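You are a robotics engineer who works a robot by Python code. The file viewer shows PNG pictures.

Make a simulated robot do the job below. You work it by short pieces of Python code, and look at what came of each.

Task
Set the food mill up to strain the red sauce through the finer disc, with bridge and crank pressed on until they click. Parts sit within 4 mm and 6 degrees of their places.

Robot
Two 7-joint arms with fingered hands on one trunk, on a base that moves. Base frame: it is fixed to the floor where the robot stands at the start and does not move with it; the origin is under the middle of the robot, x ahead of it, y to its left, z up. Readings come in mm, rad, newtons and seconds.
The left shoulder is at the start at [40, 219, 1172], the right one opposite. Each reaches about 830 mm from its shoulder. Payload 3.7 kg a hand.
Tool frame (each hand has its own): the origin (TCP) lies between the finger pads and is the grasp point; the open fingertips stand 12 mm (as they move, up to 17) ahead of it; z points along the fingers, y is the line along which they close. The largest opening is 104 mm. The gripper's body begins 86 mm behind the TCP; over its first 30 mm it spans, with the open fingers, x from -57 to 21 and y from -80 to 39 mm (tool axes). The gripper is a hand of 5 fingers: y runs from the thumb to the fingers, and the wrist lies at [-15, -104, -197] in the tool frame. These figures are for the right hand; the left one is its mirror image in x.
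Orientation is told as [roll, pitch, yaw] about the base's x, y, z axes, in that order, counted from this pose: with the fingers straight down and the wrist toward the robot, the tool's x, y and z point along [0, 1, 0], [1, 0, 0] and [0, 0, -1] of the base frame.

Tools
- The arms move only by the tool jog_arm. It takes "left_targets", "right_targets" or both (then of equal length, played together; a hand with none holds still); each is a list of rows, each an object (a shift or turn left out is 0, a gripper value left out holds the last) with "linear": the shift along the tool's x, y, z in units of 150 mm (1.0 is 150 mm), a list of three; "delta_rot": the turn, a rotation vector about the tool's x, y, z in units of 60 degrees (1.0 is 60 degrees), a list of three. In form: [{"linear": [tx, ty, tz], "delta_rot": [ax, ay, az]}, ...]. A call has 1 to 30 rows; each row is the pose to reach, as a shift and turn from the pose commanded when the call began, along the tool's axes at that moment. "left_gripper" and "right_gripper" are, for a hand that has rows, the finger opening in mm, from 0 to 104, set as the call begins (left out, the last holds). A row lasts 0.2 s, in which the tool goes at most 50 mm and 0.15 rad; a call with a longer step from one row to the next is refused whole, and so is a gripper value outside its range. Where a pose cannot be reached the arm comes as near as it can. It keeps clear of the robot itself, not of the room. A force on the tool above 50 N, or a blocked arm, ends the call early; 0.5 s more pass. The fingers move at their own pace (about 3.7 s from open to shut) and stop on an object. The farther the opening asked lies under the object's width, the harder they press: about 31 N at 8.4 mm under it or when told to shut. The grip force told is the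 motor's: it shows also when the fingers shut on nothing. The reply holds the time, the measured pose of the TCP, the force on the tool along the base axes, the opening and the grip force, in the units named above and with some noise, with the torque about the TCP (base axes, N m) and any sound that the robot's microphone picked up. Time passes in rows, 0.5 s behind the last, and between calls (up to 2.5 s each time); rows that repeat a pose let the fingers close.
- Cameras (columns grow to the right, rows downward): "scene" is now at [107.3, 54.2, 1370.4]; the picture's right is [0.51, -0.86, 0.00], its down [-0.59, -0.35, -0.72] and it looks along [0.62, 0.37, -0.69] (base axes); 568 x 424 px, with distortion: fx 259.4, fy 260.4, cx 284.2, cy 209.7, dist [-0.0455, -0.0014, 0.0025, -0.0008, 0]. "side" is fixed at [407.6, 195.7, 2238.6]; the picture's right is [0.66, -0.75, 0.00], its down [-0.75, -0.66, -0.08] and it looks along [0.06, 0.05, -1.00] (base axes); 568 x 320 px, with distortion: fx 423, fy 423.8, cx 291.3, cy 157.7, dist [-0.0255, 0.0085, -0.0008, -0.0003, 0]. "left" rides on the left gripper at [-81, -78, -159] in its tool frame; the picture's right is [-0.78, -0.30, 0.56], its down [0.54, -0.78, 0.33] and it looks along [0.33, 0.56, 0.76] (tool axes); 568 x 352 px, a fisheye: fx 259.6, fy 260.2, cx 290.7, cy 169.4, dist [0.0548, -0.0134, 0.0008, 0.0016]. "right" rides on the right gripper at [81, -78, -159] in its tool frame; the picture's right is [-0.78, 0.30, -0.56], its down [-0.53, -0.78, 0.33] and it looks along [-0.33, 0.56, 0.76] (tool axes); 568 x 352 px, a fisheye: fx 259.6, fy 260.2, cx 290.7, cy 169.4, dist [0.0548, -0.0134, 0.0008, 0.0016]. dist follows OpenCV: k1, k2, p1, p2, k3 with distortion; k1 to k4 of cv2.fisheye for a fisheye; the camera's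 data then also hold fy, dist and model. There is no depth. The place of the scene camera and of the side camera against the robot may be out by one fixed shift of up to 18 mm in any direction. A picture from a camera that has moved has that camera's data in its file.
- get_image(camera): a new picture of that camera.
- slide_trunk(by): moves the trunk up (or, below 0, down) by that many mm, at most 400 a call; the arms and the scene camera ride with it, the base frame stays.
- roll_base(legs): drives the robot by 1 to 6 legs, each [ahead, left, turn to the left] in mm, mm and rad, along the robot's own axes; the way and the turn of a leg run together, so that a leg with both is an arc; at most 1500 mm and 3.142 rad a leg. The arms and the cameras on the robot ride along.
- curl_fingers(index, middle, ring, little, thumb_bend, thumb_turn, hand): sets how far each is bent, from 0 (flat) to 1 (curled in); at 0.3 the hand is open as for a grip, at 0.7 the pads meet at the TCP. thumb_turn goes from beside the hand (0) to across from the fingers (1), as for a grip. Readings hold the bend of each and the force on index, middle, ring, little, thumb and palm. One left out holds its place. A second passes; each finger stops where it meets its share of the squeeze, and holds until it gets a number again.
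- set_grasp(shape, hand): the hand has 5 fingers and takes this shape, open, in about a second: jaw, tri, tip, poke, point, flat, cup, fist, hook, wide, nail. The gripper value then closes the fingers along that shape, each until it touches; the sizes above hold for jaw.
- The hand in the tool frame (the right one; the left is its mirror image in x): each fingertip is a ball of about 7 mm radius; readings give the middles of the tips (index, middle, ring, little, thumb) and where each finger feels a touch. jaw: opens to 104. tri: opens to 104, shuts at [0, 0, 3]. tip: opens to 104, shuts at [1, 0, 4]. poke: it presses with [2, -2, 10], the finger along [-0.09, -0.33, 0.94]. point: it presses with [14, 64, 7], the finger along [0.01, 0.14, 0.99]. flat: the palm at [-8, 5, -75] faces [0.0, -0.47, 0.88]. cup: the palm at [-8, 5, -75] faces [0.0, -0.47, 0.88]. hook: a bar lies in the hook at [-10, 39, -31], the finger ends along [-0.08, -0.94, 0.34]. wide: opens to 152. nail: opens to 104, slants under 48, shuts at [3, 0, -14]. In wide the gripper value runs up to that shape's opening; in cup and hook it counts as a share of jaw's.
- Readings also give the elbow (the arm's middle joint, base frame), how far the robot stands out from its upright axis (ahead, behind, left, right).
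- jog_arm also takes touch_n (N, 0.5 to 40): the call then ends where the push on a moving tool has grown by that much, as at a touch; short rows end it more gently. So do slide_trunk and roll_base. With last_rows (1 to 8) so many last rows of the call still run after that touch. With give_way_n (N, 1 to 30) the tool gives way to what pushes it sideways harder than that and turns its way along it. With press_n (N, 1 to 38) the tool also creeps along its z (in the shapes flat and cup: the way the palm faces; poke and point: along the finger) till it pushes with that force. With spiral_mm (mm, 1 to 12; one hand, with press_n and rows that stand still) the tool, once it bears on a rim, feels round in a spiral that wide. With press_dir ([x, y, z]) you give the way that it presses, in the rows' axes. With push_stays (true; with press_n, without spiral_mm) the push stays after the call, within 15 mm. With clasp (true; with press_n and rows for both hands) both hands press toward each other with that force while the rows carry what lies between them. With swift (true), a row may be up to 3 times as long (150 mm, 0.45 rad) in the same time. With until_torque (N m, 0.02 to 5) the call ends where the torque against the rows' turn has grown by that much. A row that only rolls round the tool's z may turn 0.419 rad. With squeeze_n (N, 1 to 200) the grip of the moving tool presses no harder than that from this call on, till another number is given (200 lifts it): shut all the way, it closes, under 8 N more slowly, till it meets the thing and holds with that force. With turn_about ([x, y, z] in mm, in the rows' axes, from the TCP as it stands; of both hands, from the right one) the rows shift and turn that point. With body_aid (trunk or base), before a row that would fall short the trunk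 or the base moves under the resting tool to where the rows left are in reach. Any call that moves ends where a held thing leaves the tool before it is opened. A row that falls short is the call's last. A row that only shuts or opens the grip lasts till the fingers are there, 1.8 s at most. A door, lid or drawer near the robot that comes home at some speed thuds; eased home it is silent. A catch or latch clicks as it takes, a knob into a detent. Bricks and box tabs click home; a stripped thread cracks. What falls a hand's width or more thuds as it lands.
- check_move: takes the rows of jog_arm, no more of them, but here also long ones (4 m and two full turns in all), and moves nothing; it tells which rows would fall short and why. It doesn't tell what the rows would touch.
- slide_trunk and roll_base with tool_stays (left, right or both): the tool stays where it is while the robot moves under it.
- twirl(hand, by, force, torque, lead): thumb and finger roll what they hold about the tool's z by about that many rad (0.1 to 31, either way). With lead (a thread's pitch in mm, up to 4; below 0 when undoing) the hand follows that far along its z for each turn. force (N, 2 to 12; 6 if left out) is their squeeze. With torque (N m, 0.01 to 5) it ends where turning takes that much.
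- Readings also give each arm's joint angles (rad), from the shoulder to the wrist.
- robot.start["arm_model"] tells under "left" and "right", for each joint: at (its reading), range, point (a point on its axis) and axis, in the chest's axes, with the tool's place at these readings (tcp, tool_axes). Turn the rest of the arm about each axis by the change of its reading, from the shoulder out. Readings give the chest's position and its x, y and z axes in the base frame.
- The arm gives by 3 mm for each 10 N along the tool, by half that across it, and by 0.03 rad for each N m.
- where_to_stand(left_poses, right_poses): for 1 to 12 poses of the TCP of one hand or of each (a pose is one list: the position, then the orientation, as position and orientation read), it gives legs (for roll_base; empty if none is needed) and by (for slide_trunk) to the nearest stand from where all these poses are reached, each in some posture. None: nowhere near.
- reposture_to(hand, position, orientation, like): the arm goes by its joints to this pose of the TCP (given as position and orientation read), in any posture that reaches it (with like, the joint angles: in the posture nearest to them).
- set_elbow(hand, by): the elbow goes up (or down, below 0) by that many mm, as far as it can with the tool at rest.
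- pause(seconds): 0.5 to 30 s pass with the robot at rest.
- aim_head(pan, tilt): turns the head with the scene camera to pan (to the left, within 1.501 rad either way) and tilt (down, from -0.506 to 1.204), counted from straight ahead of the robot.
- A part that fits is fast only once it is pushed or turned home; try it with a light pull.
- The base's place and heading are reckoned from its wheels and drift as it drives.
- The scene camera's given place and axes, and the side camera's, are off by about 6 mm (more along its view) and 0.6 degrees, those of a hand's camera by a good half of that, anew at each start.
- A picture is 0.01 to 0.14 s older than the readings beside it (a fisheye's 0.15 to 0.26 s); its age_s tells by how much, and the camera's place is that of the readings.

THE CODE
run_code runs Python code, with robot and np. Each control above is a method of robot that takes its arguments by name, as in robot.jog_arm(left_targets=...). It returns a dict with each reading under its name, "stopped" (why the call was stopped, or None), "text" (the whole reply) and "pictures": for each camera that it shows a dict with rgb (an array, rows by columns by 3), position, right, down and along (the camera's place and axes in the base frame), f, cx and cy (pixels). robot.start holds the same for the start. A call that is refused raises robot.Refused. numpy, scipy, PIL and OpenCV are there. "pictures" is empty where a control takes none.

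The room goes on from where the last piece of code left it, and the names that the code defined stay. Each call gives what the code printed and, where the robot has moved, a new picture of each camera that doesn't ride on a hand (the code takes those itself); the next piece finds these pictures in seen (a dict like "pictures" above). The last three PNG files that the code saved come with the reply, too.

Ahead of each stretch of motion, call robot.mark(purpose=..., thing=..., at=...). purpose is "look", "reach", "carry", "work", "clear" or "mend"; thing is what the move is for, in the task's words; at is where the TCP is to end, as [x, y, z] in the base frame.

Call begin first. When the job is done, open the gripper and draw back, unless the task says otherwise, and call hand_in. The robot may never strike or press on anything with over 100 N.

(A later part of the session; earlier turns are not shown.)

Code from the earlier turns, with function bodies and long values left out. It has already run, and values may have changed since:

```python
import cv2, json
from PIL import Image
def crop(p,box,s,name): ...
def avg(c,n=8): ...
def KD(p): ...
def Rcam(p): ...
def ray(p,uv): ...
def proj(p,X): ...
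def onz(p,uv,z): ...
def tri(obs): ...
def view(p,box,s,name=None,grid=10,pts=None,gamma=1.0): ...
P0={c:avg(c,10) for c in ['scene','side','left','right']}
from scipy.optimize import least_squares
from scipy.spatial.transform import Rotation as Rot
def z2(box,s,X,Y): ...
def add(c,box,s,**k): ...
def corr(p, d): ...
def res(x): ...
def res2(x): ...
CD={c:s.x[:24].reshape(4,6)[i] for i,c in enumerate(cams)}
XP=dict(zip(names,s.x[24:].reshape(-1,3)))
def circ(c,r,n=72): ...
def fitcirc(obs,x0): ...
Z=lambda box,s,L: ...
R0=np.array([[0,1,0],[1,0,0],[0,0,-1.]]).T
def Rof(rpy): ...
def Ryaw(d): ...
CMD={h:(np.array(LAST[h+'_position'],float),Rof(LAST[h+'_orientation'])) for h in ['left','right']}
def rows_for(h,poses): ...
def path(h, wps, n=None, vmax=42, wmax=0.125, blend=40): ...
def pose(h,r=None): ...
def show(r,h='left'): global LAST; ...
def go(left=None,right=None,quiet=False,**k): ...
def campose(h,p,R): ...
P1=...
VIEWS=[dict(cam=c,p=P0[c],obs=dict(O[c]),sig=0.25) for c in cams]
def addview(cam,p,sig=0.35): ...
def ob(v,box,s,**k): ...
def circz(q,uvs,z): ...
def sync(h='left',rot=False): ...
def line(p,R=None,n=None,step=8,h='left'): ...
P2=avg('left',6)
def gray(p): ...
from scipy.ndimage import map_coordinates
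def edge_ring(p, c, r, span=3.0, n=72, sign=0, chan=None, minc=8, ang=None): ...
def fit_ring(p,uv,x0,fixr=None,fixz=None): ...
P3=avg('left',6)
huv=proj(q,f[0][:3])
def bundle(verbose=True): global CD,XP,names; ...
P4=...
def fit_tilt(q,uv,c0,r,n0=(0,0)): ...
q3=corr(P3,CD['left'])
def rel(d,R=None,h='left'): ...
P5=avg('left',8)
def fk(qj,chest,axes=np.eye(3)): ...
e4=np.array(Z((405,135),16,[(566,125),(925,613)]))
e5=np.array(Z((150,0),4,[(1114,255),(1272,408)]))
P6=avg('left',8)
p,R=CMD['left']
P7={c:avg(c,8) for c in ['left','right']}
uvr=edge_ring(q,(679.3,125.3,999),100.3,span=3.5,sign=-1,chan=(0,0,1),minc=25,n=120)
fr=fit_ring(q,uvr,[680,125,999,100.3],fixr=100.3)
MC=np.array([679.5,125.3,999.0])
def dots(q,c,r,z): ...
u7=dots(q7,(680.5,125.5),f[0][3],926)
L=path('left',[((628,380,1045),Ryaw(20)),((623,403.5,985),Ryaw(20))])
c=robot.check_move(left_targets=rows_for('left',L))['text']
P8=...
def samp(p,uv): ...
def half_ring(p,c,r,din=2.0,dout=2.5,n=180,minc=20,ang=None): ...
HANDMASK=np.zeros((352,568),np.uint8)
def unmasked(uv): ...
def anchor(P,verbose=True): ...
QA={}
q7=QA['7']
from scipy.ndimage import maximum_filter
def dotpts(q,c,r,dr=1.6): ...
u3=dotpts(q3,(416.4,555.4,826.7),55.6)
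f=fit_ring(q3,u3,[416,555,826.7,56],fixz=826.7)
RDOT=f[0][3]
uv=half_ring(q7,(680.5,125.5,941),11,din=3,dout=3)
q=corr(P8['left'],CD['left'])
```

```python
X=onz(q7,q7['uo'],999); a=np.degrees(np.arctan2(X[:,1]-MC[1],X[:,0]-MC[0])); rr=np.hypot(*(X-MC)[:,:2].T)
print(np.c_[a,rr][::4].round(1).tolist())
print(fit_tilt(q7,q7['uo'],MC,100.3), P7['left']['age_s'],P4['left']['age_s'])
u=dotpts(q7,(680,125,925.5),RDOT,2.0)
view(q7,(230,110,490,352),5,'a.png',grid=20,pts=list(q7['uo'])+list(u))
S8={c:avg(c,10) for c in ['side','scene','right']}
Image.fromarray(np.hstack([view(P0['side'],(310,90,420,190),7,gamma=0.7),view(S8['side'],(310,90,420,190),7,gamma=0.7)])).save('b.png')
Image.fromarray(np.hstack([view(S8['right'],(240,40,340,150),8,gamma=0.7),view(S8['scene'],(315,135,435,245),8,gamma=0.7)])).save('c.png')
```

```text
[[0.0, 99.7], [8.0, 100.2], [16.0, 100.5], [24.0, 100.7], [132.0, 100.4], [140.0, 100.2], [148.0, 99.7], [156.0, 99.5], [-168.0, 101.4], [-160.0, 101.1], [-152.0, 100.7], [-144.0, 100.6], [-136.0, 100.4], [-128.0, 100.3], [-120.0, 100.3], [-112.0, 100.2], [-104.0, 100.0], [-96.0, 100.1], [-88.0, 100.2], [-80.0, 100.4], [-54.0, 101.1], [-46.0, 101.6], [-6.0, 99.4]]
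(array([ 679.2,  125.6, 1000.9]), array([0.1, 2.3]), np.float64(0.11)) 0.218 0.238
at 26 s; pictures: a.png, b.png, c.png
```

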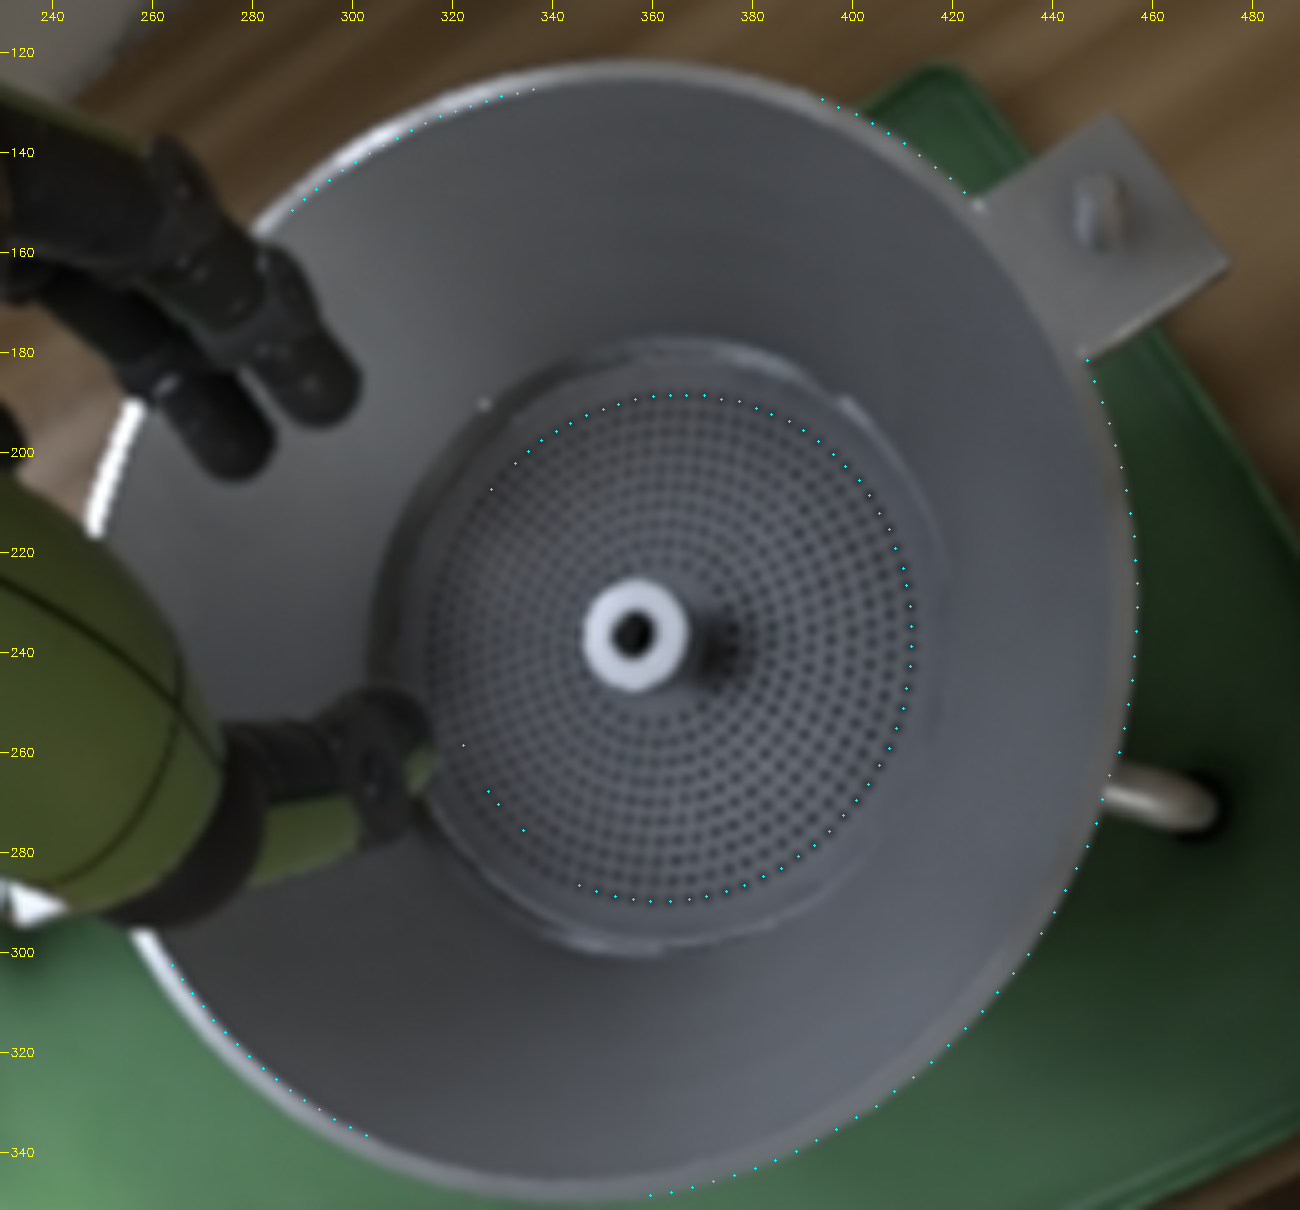

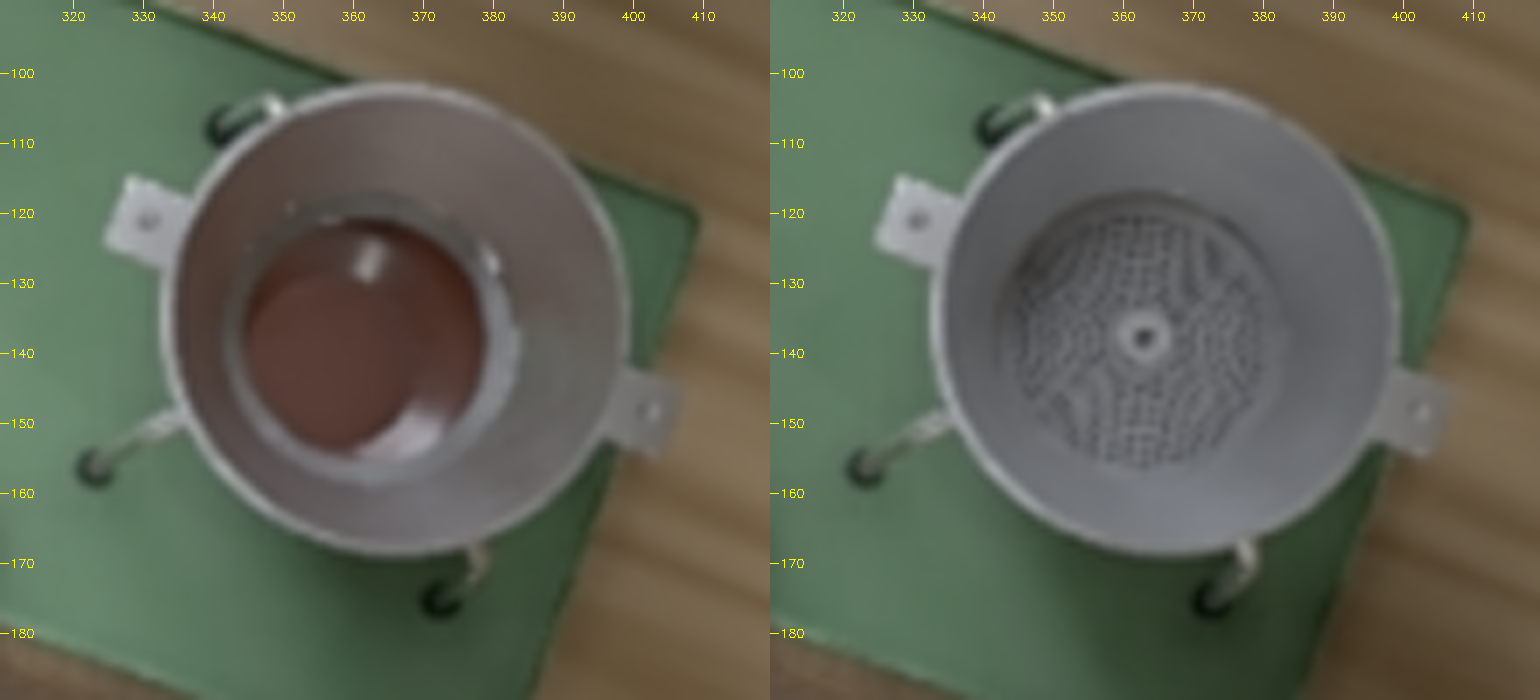

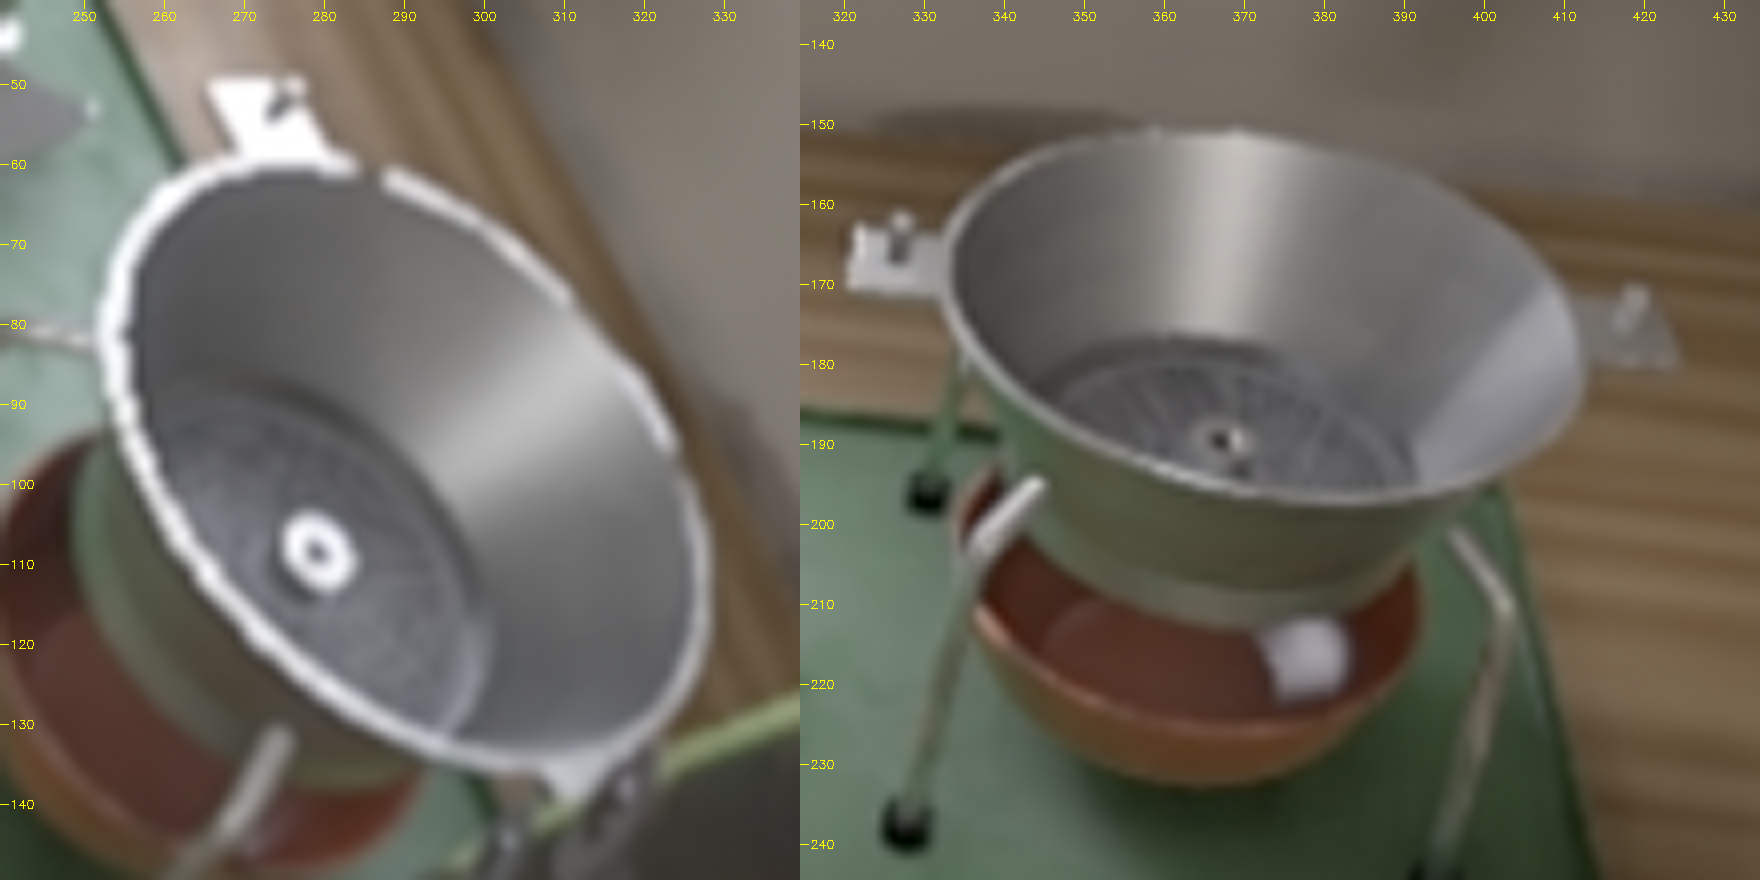

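```python
def anchor(P,verbose=True):
    best=None
    for dz in (0,-4,4,-8):
        q=corr(P,CD['left']); p0=q['position'].copy(); q['position']=p0+[0,0,dz]
        for it in range(5):
            uo=unmasked(half_ring(q,MC,100.3,dout=3.5 if it<2 else 2.2))
            f=fit_ring(q,uo,[*MC,100.3],fixr=100.3); q['position']=q['position']+MC-f[0][:3]
        X=onz(q,uo,999); score=np.sum(np.abs(np.hypot(*(X-MC)[:,:2].T)-100.3)<0.25)
        q['shift']=q['position']-p0; q['uo']=uo
        if best is None or score>best[0]: best=(score,q,f)
    if verbose: print('anchor shift',np.round(best[1]['shift'],1),best[0],best[2][1:])
    return best[1]
q7=QA['7']=anchor(P7['left'])
u=dotpts(q7,(680,125,925.5),RDOT,2.0); print('disc in mill',fit_tilt(q7,u,(680,125,926),RDOT))
uv=half_ring(q7,(680,125,940.5),11,din=3,dout=3); print(fit_ring(q7,uv,[680,125,940,11],fixz=940))
print('post R top',tri([(QA['4'],z2((405,135),16,512,395)),(QA['5'],z2((150,0),4,1087,305)),(QA['6'],z2((150,0),4,1001,200)),(q7,z2((150,0),4,1196,591))]))
def soft(L):
    # split the last step so that the hand comes to rest gently
    a=L[-2] if len(L)>1 else CMD['left']; b=L[-1]
    return L[:-1]+[(a[0]+(b[0]-a[0])*0.93,b[1]),b]
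r=go(soft(path('left',[rel((0.4,-0.6,-77))],vmax=28)))
P9=avg('left',8); q=corr(P9,CD['left'])
view(q,(220,140,420,320),7,'a.png',pts=proj(q,np.array([XP['shaft'],XP['phub']])))
print('tcp from cam',P9['position']-Ryaw(20.1)@[-82.9,-77.8,-157.9])
```

```text
anchor shift [-0.8 -0.2 -7. ] 105 (np.float64(0.1), 109)
disc in mill (array([679.1, 124.2, 925.6]), array([ 0.1, -0.1]), np.float64(0.08))
(array([679.15, 124.01, 940.  ,  11.26]), np.float64(0.1), 180)
post R top (array([ 719.04119842,   19.48924282, 1013.90186605]), [array([-0.1,  0.2]), array([-0.1,  0.2]), array([-0.4,  0.1]), array([ 0.4, -0.4])])
time: 27.7
left_position: [621.1, 402.8, 906.7]
left_orientation: [-0.002, 0.005, 0.351]
left_ft_force: [0.5, 0.0, 0.0]
left_torque: [0.03, -0.02, -0.02]
left_finger_gap: 38.6
left_finger_force: 0.1
left_shape: tri
left_bend: [0.55, 0.55, 0.95, 0.97, 0.55, 1.0]
left_finger forces: [0.1, 0.0, 0.1, 0.1, 0.1, 0.1]
left_fingertips: [[-9.4, 25.7, 4.3], [9.3, 25.7, 4.1], [25.3, -7.3, -54.9], [36.3, -9.3, -62.4], [0.4, -27.3, 3.2]]
left_joint angles: [0.84, 0.695, -0.456, 1.318, 0.541, -1.349, 0.51]
left_elbow: [239.4, 414.5, 1018.2]
left joints allow a turn about the tool's z of: [1.222, -1.396]
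chest position: [2.7, -0.2, 1172.3]
tcp from cam [621.37214413 403.28763774 908.2       ]
at 28 s; pictures: scene, side, a.png
```

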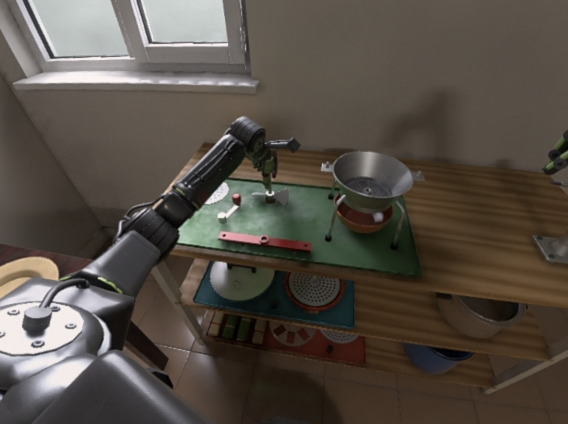

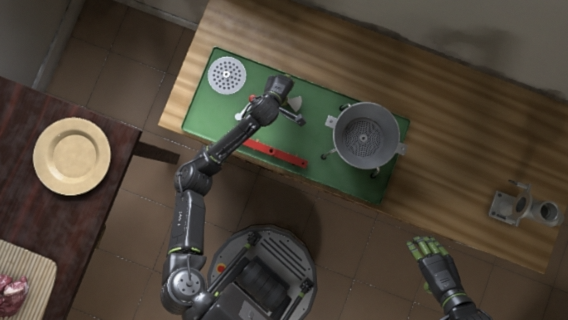

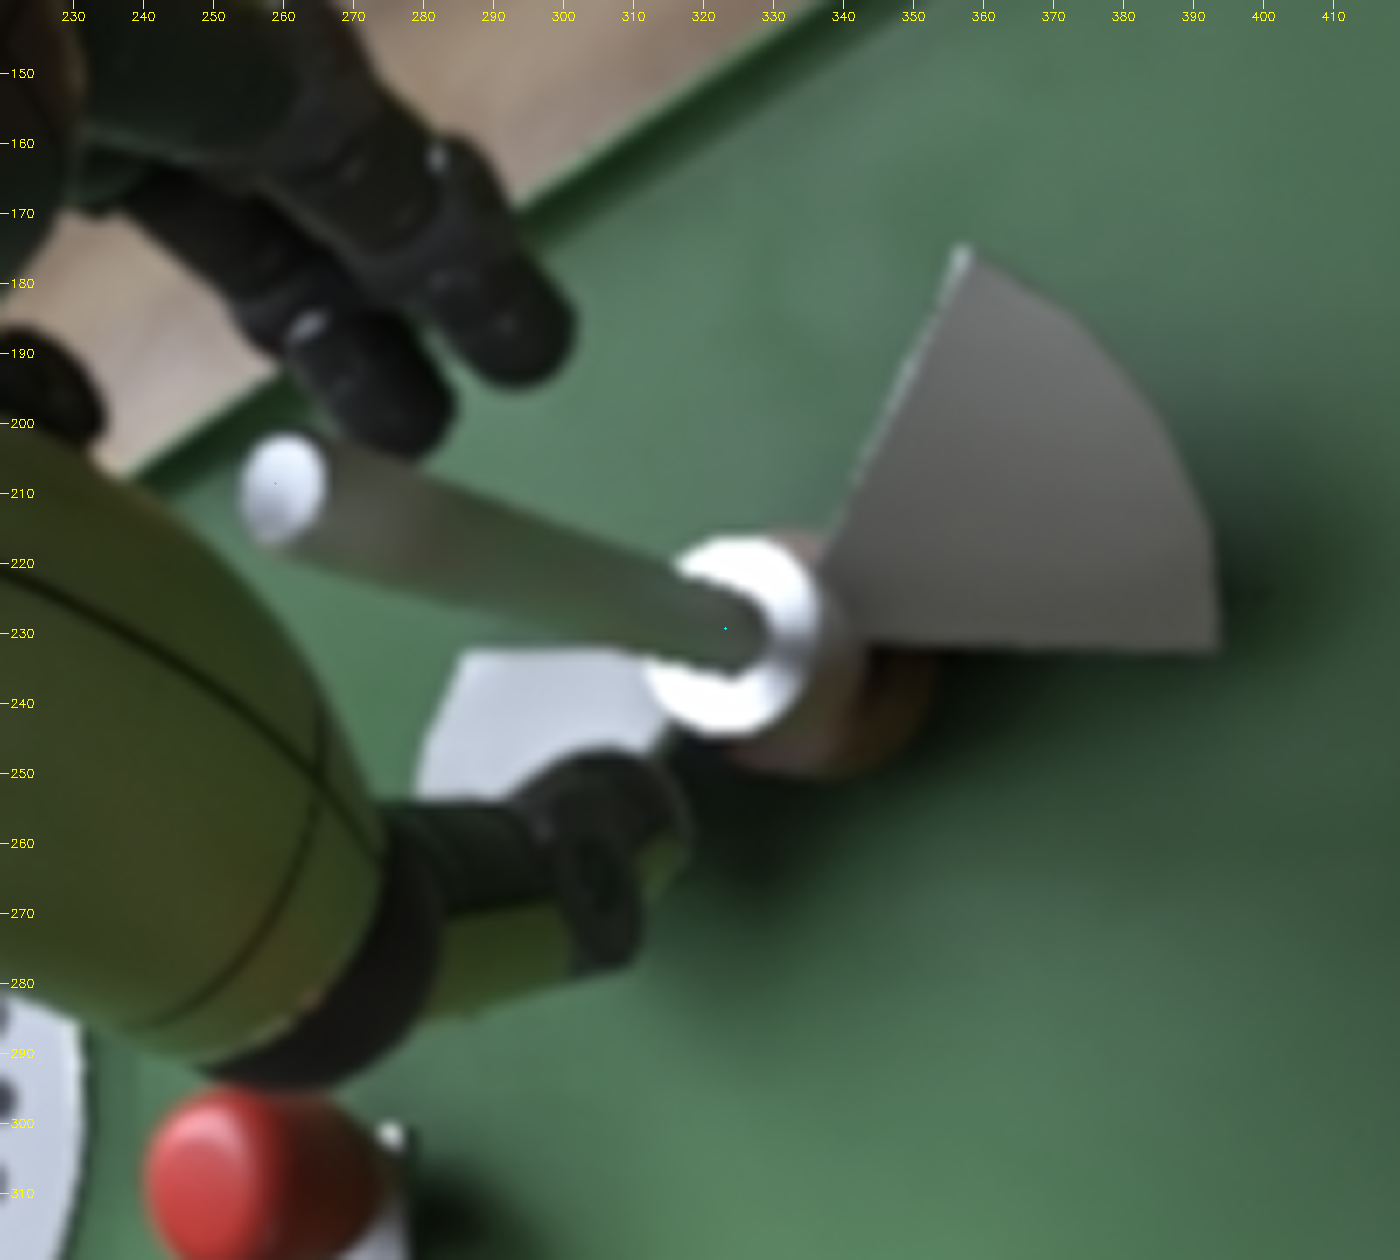

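```python
COFF=np.array([-83.0,-77.8,-158.3])
RCT=np.mean([Rcam(pp)@Rof(rpy) for pp,rpy in [(P0['left'],[-0.001,0.001,0.002]),(P1['left'],[-0.002,0.003,0.351]),(P2,[-0.002,0.003,0.351]),(P3,[-0.002,0.004,0.351]),(P4['left'],[-0.001,0.003,0.351]),(P5,[-0.002,0.003,0.351]),(P6,[-0.001,0.003,0.351]),(P8['left'],[-0.002,0.003,0.351]),(P9,[-0.002,0.004,0.351])]],0)
u_,_,v_=np.linalg.svd(RCT); RCT=u_@v_
def intool(P):
    q=dict(P); q['position']=COFF.copy(); q['right'],q['down'],q['along']=RCT; return corr(q,CD['left'])
qt=intool(P9)
uh=np.array(Z((220,140),7,[(740,535),(820,620),(722,739),(645,680),(678,562),(795,562),(785,708)]))
fh=fit_ring(qt,uh,[0,0,52,13.1],fixr=13.1); print('hub top in tool',fh, fit_ring(qt,uh,[0,0,52,13.1],fixz=52))
st=z2((220,140),7,283,489)
for z in (-33,-35,-37): print(onz(qt,st,z))
q8=corr(P8['left'],CD['left']); q9=corr(P9,CD['left'])
print(tri([(q8,z2((270,150),8,400,640)),(q9,st),(VIEWS[5]['q'],VIEWS[5]['obs']['shaft']),(VIEWS[0]['q'],VIEWS[0]['obs']['shaft'])]))
off=np.array([fh[0][0],fh[0][1]])*0.0+ (fit_ring(qt,uh,[0,0,52,13.1],fixz=52)[0][:2]+onz(qt,st,-35)[:2])/2-[0.3,0.8]
print(off); off=np.clip(off,-2.5,2.5)
p,R=CMD['left']
r=go([(p+R@[off[0],off[1],0],R)]*7,left_gripper=0,squeeze_n=14)
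P10=avg('left',8)
view(P10,(220,140,420,320),7,'a.png');
```

```text
hub top in tool (array([ 2.34,  3.72, 57.19, 13.1 ]), np.float64(0.01), 7) (array([ 0.29,  1.86, 52.  , 12.77]), np.float64(0.01), 7)
[  0.88320564   2.97787763 -33.        ]
[ -0.48093591   1.73140891 -35.        ]
[ -1.84507746   0.48494019 -37.        ]
(array([622.94530866, 403.24781161, 942.39576612]), [array([-0.4,  0.9]), array([-0.4, -0.7]), array([0.1, 0.1]), array([0.1, 0.1])])
[-0.39546796  0.99570445]
time: 29.6
left_position: [622.7, 402.1, 908.1]
left_orientation: [-0.002, 0.005, 0.351]
left_ft_force: [0.0, 0.3, -0.2]
left_mean force: [0.08, 0.02, 0.14]
left_torque: [-0.02, -0.06, 0.0]
left_finger_gap: 6.0
left_finger_force: 9.4
left_shape: tri
left_bend: [0.7, 0.7, 0.97, 0.98, 0.66, 1.0]
left_finger forces: [3.9, 6.1, 0.1, 0.1, 8.4, 0.0]
left_fingertips: [[-8.1, 5.3, 2.7], [9.2, 7.1, 3.8], [25.1, -7.2, -58.4], [35.8, -8.0, -66.1], [-1.9, -11.8, 2.2]]
left_touch: [[-3.5, 3.5, 3.1], [6.2, 3.4, 3.7], -, -, [0.2, -6.3, 2.0]]
left_joint angles: [0.845, 0.691, -0.457, 1.311, 0.539, -1.347, 0.508]
left_elbow: [238.6, 412.7, 1020.6]
left joints allow a turn about the tool's z of: [1.222, -1.396]
chest position: [2.9, 0.0, 1172.2]
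at 30 s; pictures: scene, side, a.png
```

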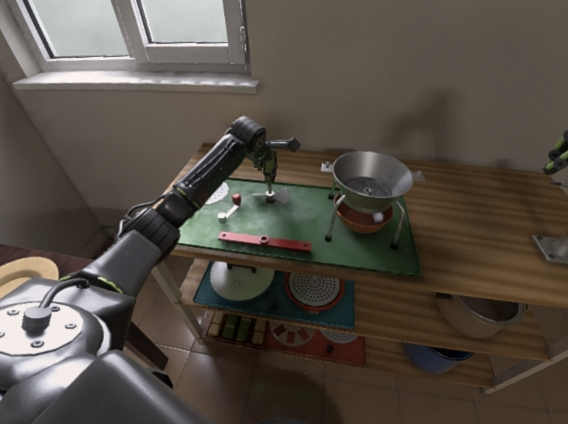

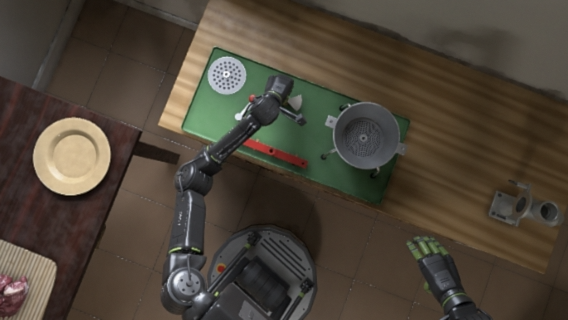

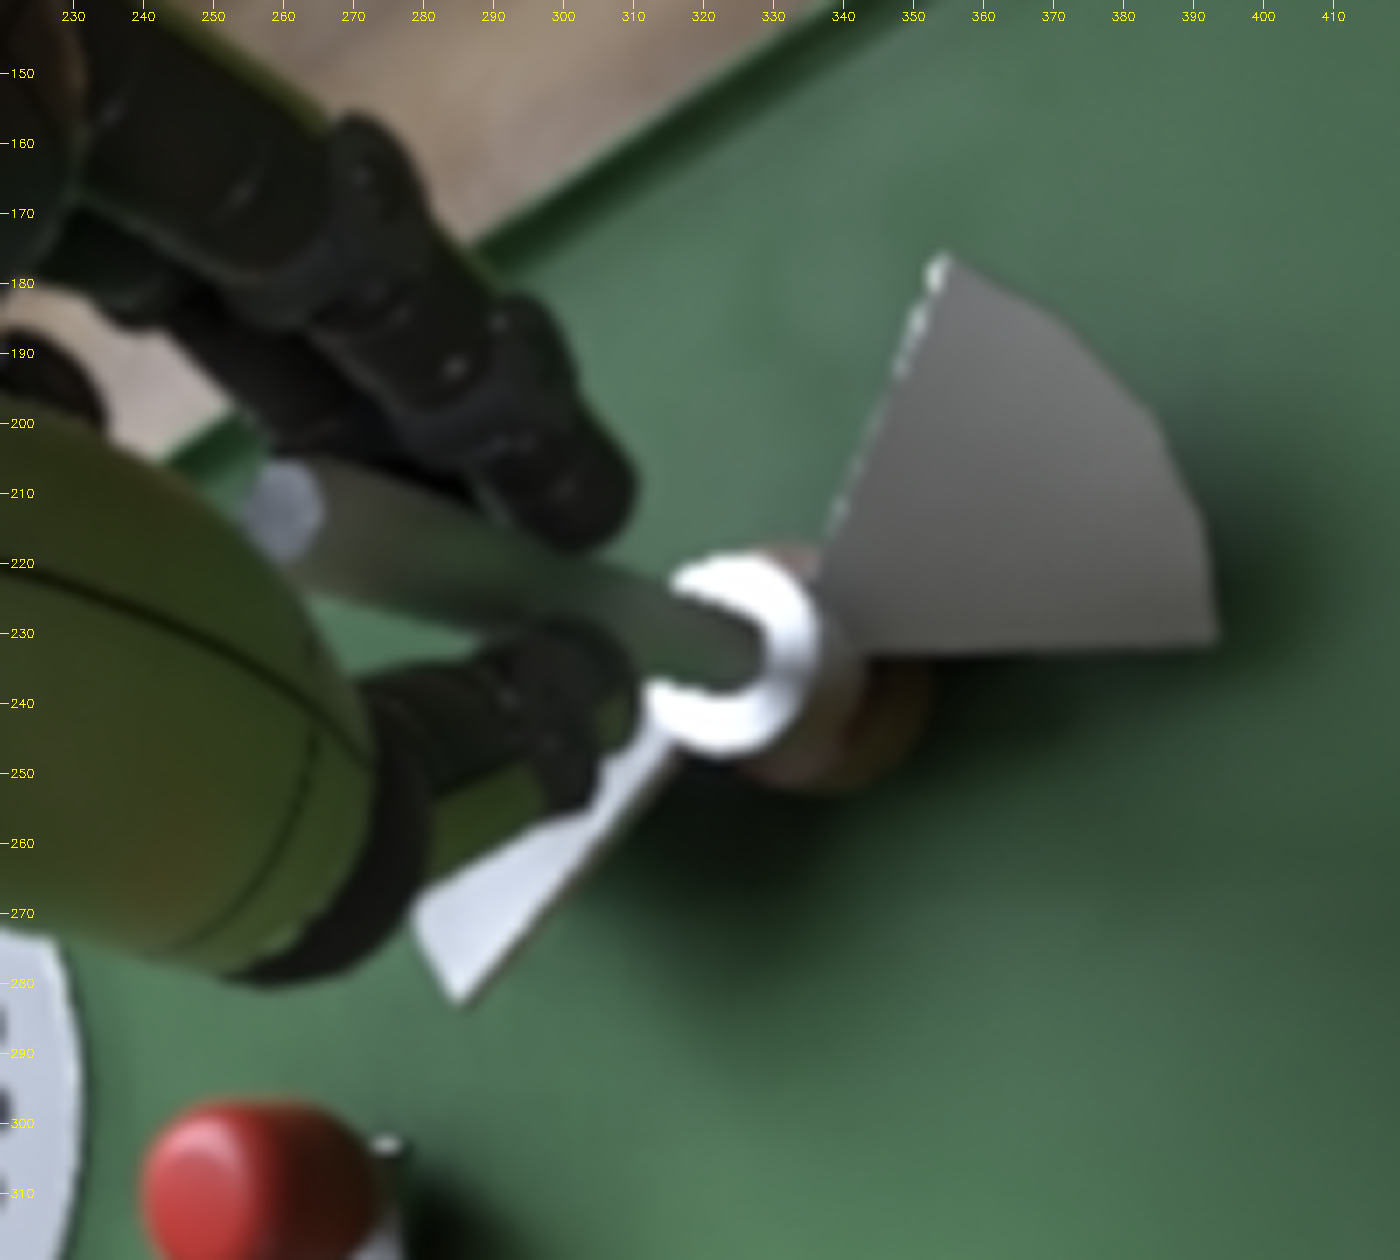

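```python
robot.mark(purpose='carry',thing='paddle of the food mill',at=[679,124,1010])
p,R=CMD['left']
L=[(p+[0,0,z],R) for z in (3,9,18,30)]
c0=CMD['left']; CMD['left']=L[-1]
L+=soft(path('left',[(p+[0,0,160],R),((634,355,1128),R),((679,124,1128),R),((679,123.5,1060),R)],vmax=34,blend=32)); CMD['left']=c0
c=robot.check_move(left_targets=rows_for('left',L))['text']; print(len(L),c[:60])
if c.startswith('every row'):
    r=go(L)
    P11={c:avg(c,8) for c in ['left','right','scene']}
    q=anchor(P11['left'])
    view(q,(220,140,420,320),7,'a.png',pts=proj(q,circ((679.2,124.1,940),11.2,24)))
    Image.fromarray(np.hstack([view(P11['right'],(240,30,350,140),8,gamma=0.7),view(P11['scene'],(320,110,430,220),8,gamma=0.7)])).save('c.png')
```

```text
23 every row is in reach
left fingertips at the last pose, as n
time: 35.4
left_position: [678.0, 122.9, 1059.0]
left_orientation: [-0.002, 0.003, 0.351]
left_ft_force: [0.4, 0.0, -1.6]
left_torque: [-0.01, -0.01, 0.0]
left_finger_gap: 4.2
left_finger_force: 14.0
left_shape: tri
left_bend: [0.72, 0.67, 1.0, 1.0, 0.67, 1.0]
left_finger forces: [3.6, 11.6, 0.0, 0.0, 9.6, 0.1]
left_fingertips: [[-7.5, 2.1, 1.4], [9.1, 10.5, 4.6], [25.0, -3.9, -66.0], [36.8, -5.6, -70.4], [3.2, -10.1, 1.9]]
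left_touch: [[-2.7, 2.8, 1.9], [7.0, 5.6, 3.6], -, -, [5.1, -4.4, 2.1]]
left_joint angles: [1.363, 0.117, -0.728, 1.031, 0.361, -1.686, 0.808]
left_elbow: [351.2, 240.7, 1121.8]
left joints allow a turn about the tool's z of: [1.396, -0.698]
chest position: [3.9, -1.7, 1172.8]
anchor shift [-0.8 -0.4 -0.9] 116 (np.float64(0.07), 118)
at 35 s; pictures: scene, side, a.png, c.png
```

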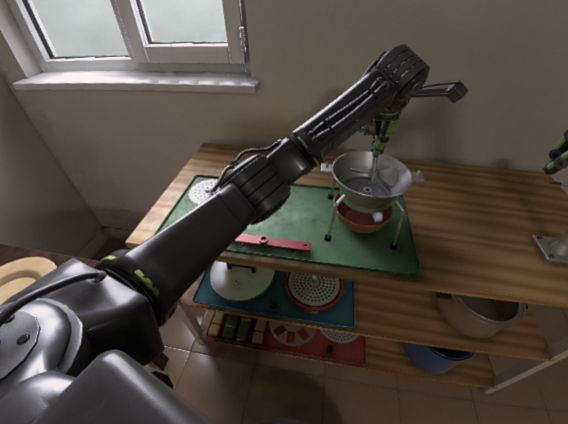

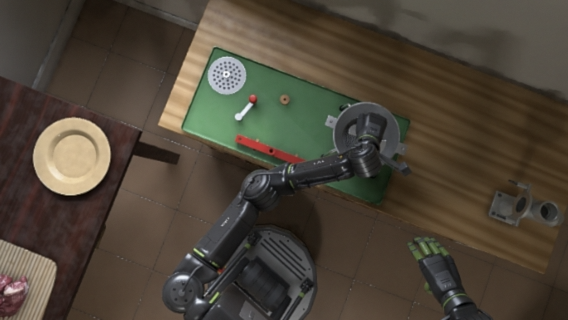

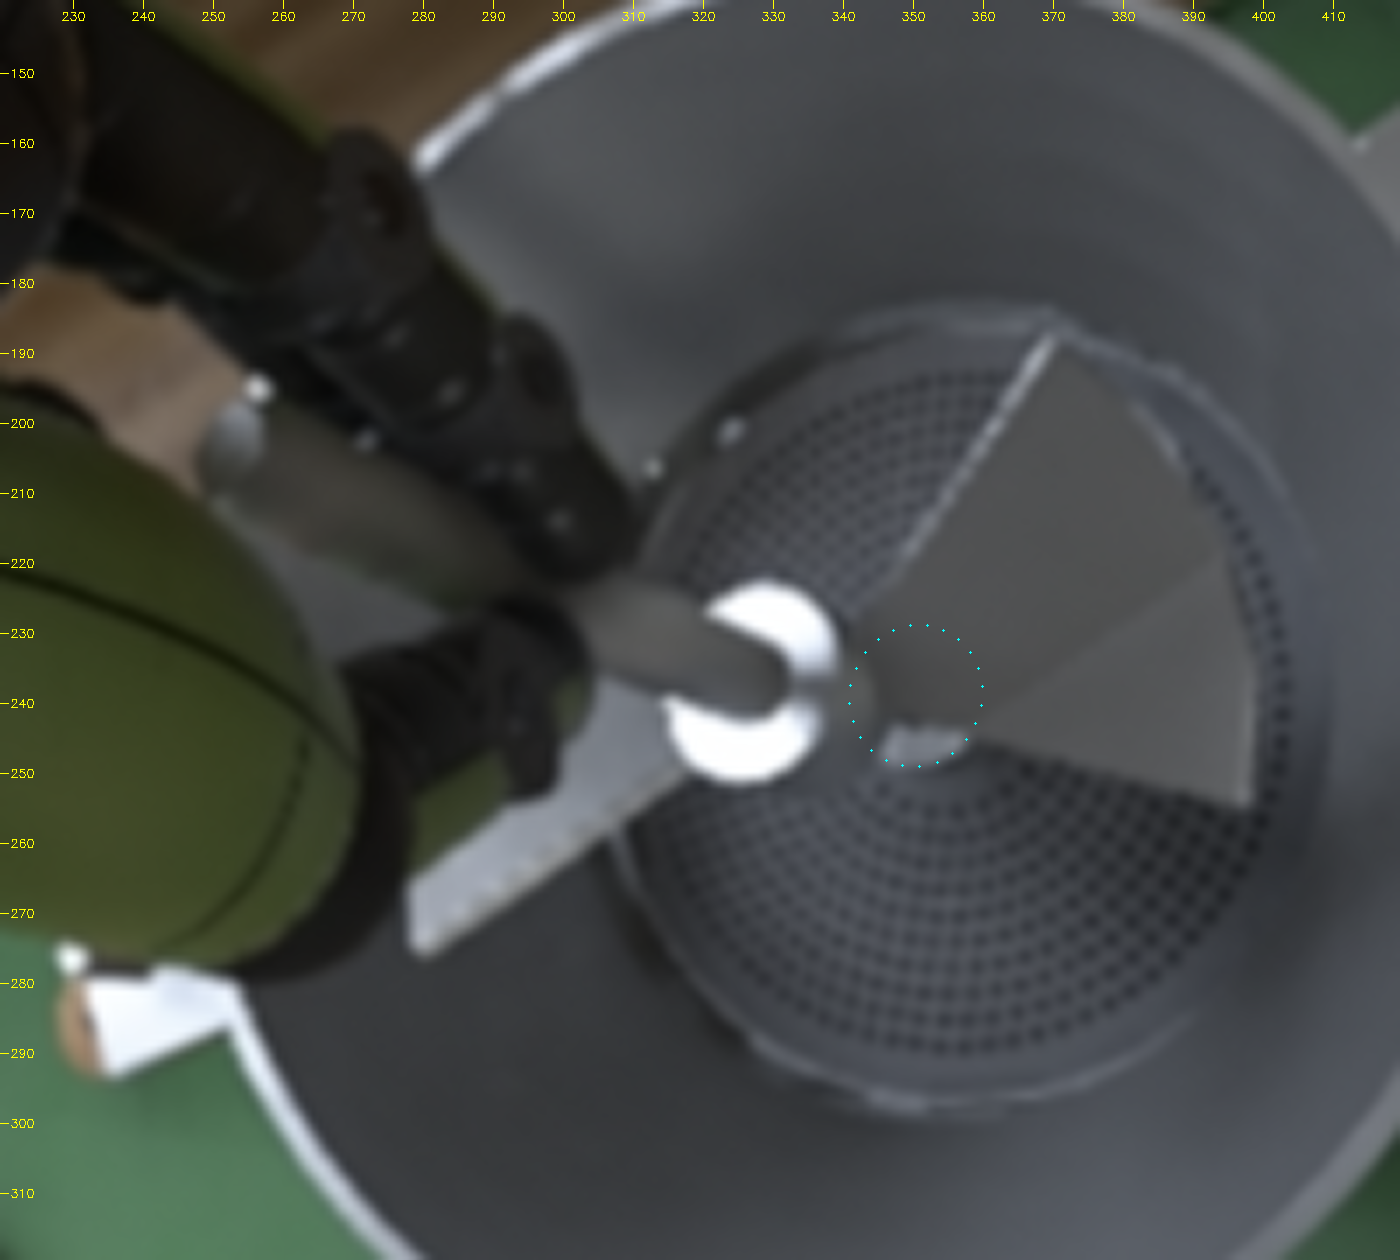

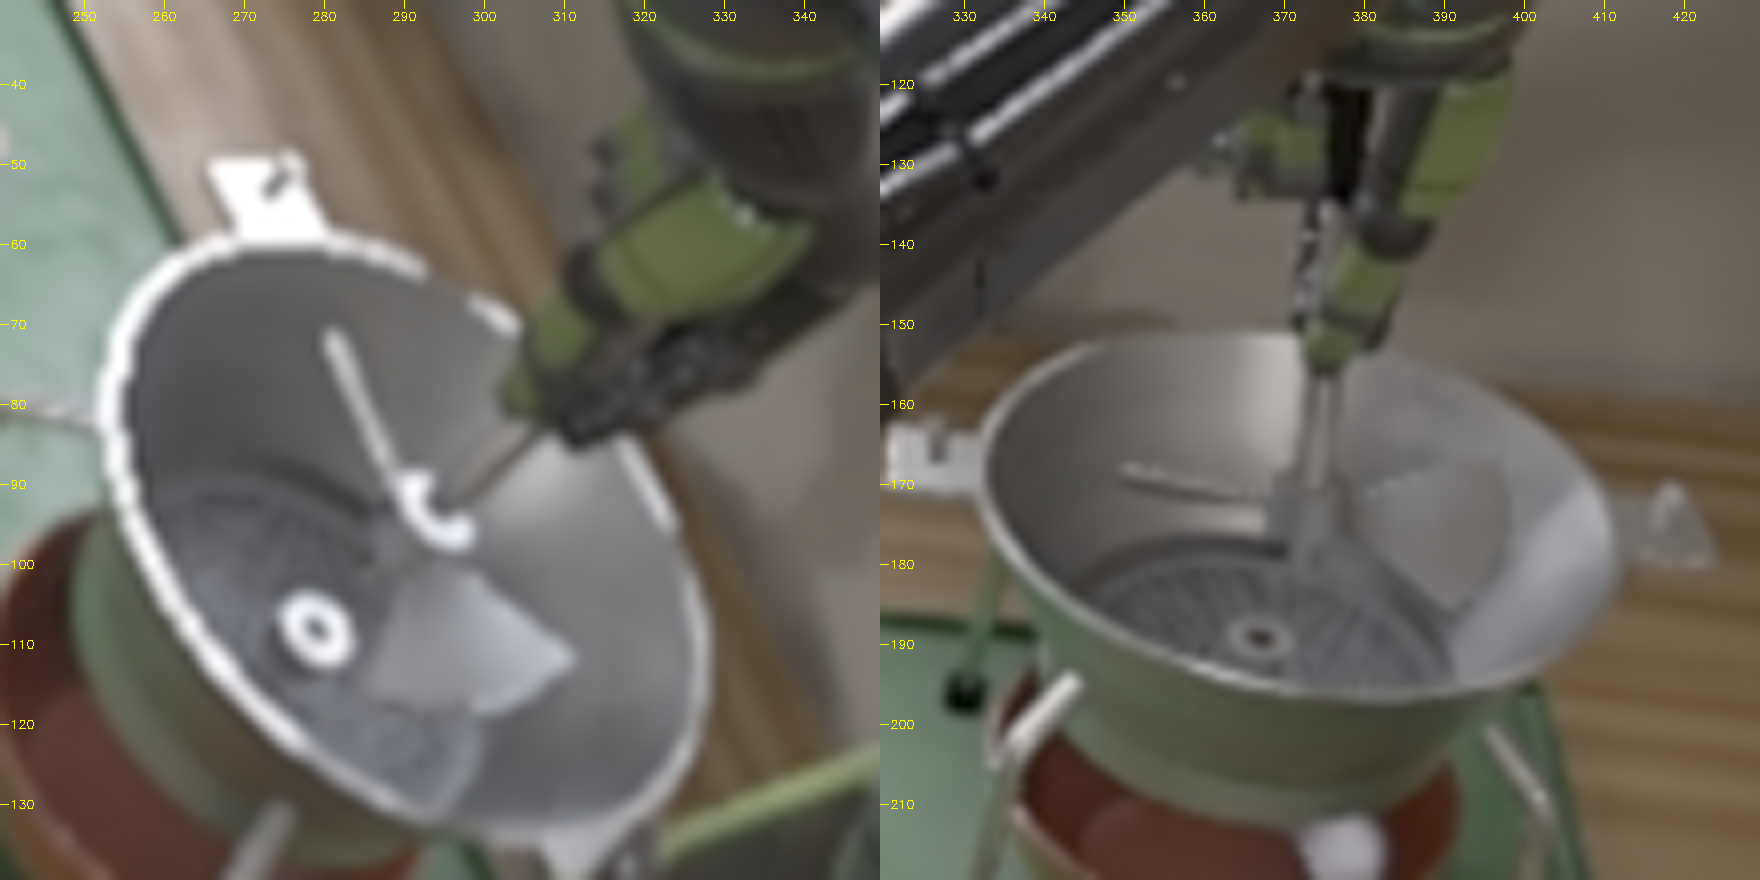

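```python
HUB=np.array([679.2,124.1,940.0])
def aim_fix(P,cam,X,uv,e=None):
    q=corr(P,CD[cam]+(0 if e is None else e))
    s=least_squares(lambda x:(proj(corr(q,np.r_[x,0,0,0,0]),X)-uv).ravel(),[0,0]); print(cam,'fix',np.round(s.x,1))
    return corr(q,np.r_[s.x,0,0,0,0])
q11=q
qr=aim_fix(P11['right'],'right',HUB,z2((240,30),8,317,629),VIEWS[5]['e'])
qs=aim_fix(P11['scene'],'scene',HUB,z2((320,110),8,1260-880,638),VIEWS[0]['e'])
uh=np.array(Z((220,140),7,[(765,578),(838,655),(742,784),(667,715),(707,610),(815,602),(808,750),(690,762)]))
Hpx=proj(q11,fit_ring(q11,uh,[679,124,1007,12.8],fixz=1007)[0][:3])
Spx=z2((220,140),7,233,436)
H,e=tri([(q11,Hpx),(qr,z2((240,30),8,434,508)),(qs,z2((320,110),8,1314-880,497))]); print(H,e)
print('by size',fit_ring(q11,uh,[679,124,1007,12.77],fixr=12.77))
def toolpose(q,P):
    qt=intool(P); R=Rcam(q).T@Rcam(qt); return q['position']-R@qt['position'],R
pT,RT=toolpose(q11,P11['left']); print('tcp',pT,Rot.from_matrix(RT@R0.T).as_euler('xyz'))
for hz in (1005,1006,1007,1008,1009):
    H=onz(q11,Hpx,hz); d=ray(q11,Spx); o=q11['position']; b=(o-H)@d; t=-b-np.sqrt(b*b-((o-H)@(o-H)-86.7**2)); S=o+d*t
    ax=(S-H)/86.7; G=H+ax*((pT[2]-2.5-H[2])/ax[2])
    print(hz,'H',H.round(1),'S',S.round(1),'tilt',np.degrees(ax[:2]).round(1),'grip in tool',(RT.T@(G-pT)).round(1),'tip',(H-ax*30).round(1))
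H=onz(q11,Hpx,1007); b=(o-H)@d; t=-b-np.sqrt(b*b-((o-H)@(o-H)-86.7**2)); S=o+d*t; ax=(S-H)/86.7
A=np.array([H+ax*k for k in (-30,-25,-20,-15,-10,0,10,20,30,40,86.7)])
Image.fromarray(np.hstack([view(qr,(265,65,325,125),14,gamma=0.8,pts=proj(qr,A)),view(qs,(345,135,405,195),14,gamma=0.8,pts=proj(qs,A))])).save('c.png')
view(q11,(240,185,280,225),20,'a.png',gamma=0.6,pts=[Spx]);
```

```text
right fix [ 0.4 -1.5]
scene fix [-1.   0.6]
[ 673.40551697  120.22560826 1005.78382245] [array([1.3, 0.8]), array([-0.5,  0.9]), array([-0.6, -1.2])]
by size (array([ 674.01,  121.5 , 1006.57,   12.77]), np.float64(0.14), 8)
tcp [ 677.97819926  122.81993552 1059.02463738] [-0.00226676  0.00293459  0.35048369]
1005 H [ 674.4  121.8 1005. ] S [ 687.3  132.8 1090. ] tilt [8.5 7.2] grip in tool [3.9 5.9 2.5] tip [669.9 118.1 975.6]
1006 H [ 674.2  121.4 1006. ] S [ 686.8  131.8 1091.1] tilt [8.3 6.9] grip in tool [3.2 5.1 2.5] tip [669.8 117.8 976.5]
1007 H [ 674.   120.9 1007. ] S [ 686.4  130.8 1092.2] tilt [8.2 6.5] grip in tool [2.5 4.4 2.5] tip [669.8 117.5 977.5]
1008 H [ 673.9  120.4 1008. ] S [ 685.9  129.8 1093.3] tilt [8.  6.2] grip in tool [1.8 3.6 2.5] tip [669.7 117.2 978.5]
1009 H [ 673.7  119.9 1009. ] S [ 685.5  128.8 1094.4] tilt [7.8 5.9] grip in tool [1.2 2.9 2.5] tip [669.6 116.9 979.4]
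at 35 s; pictures: c.png, a.png
```

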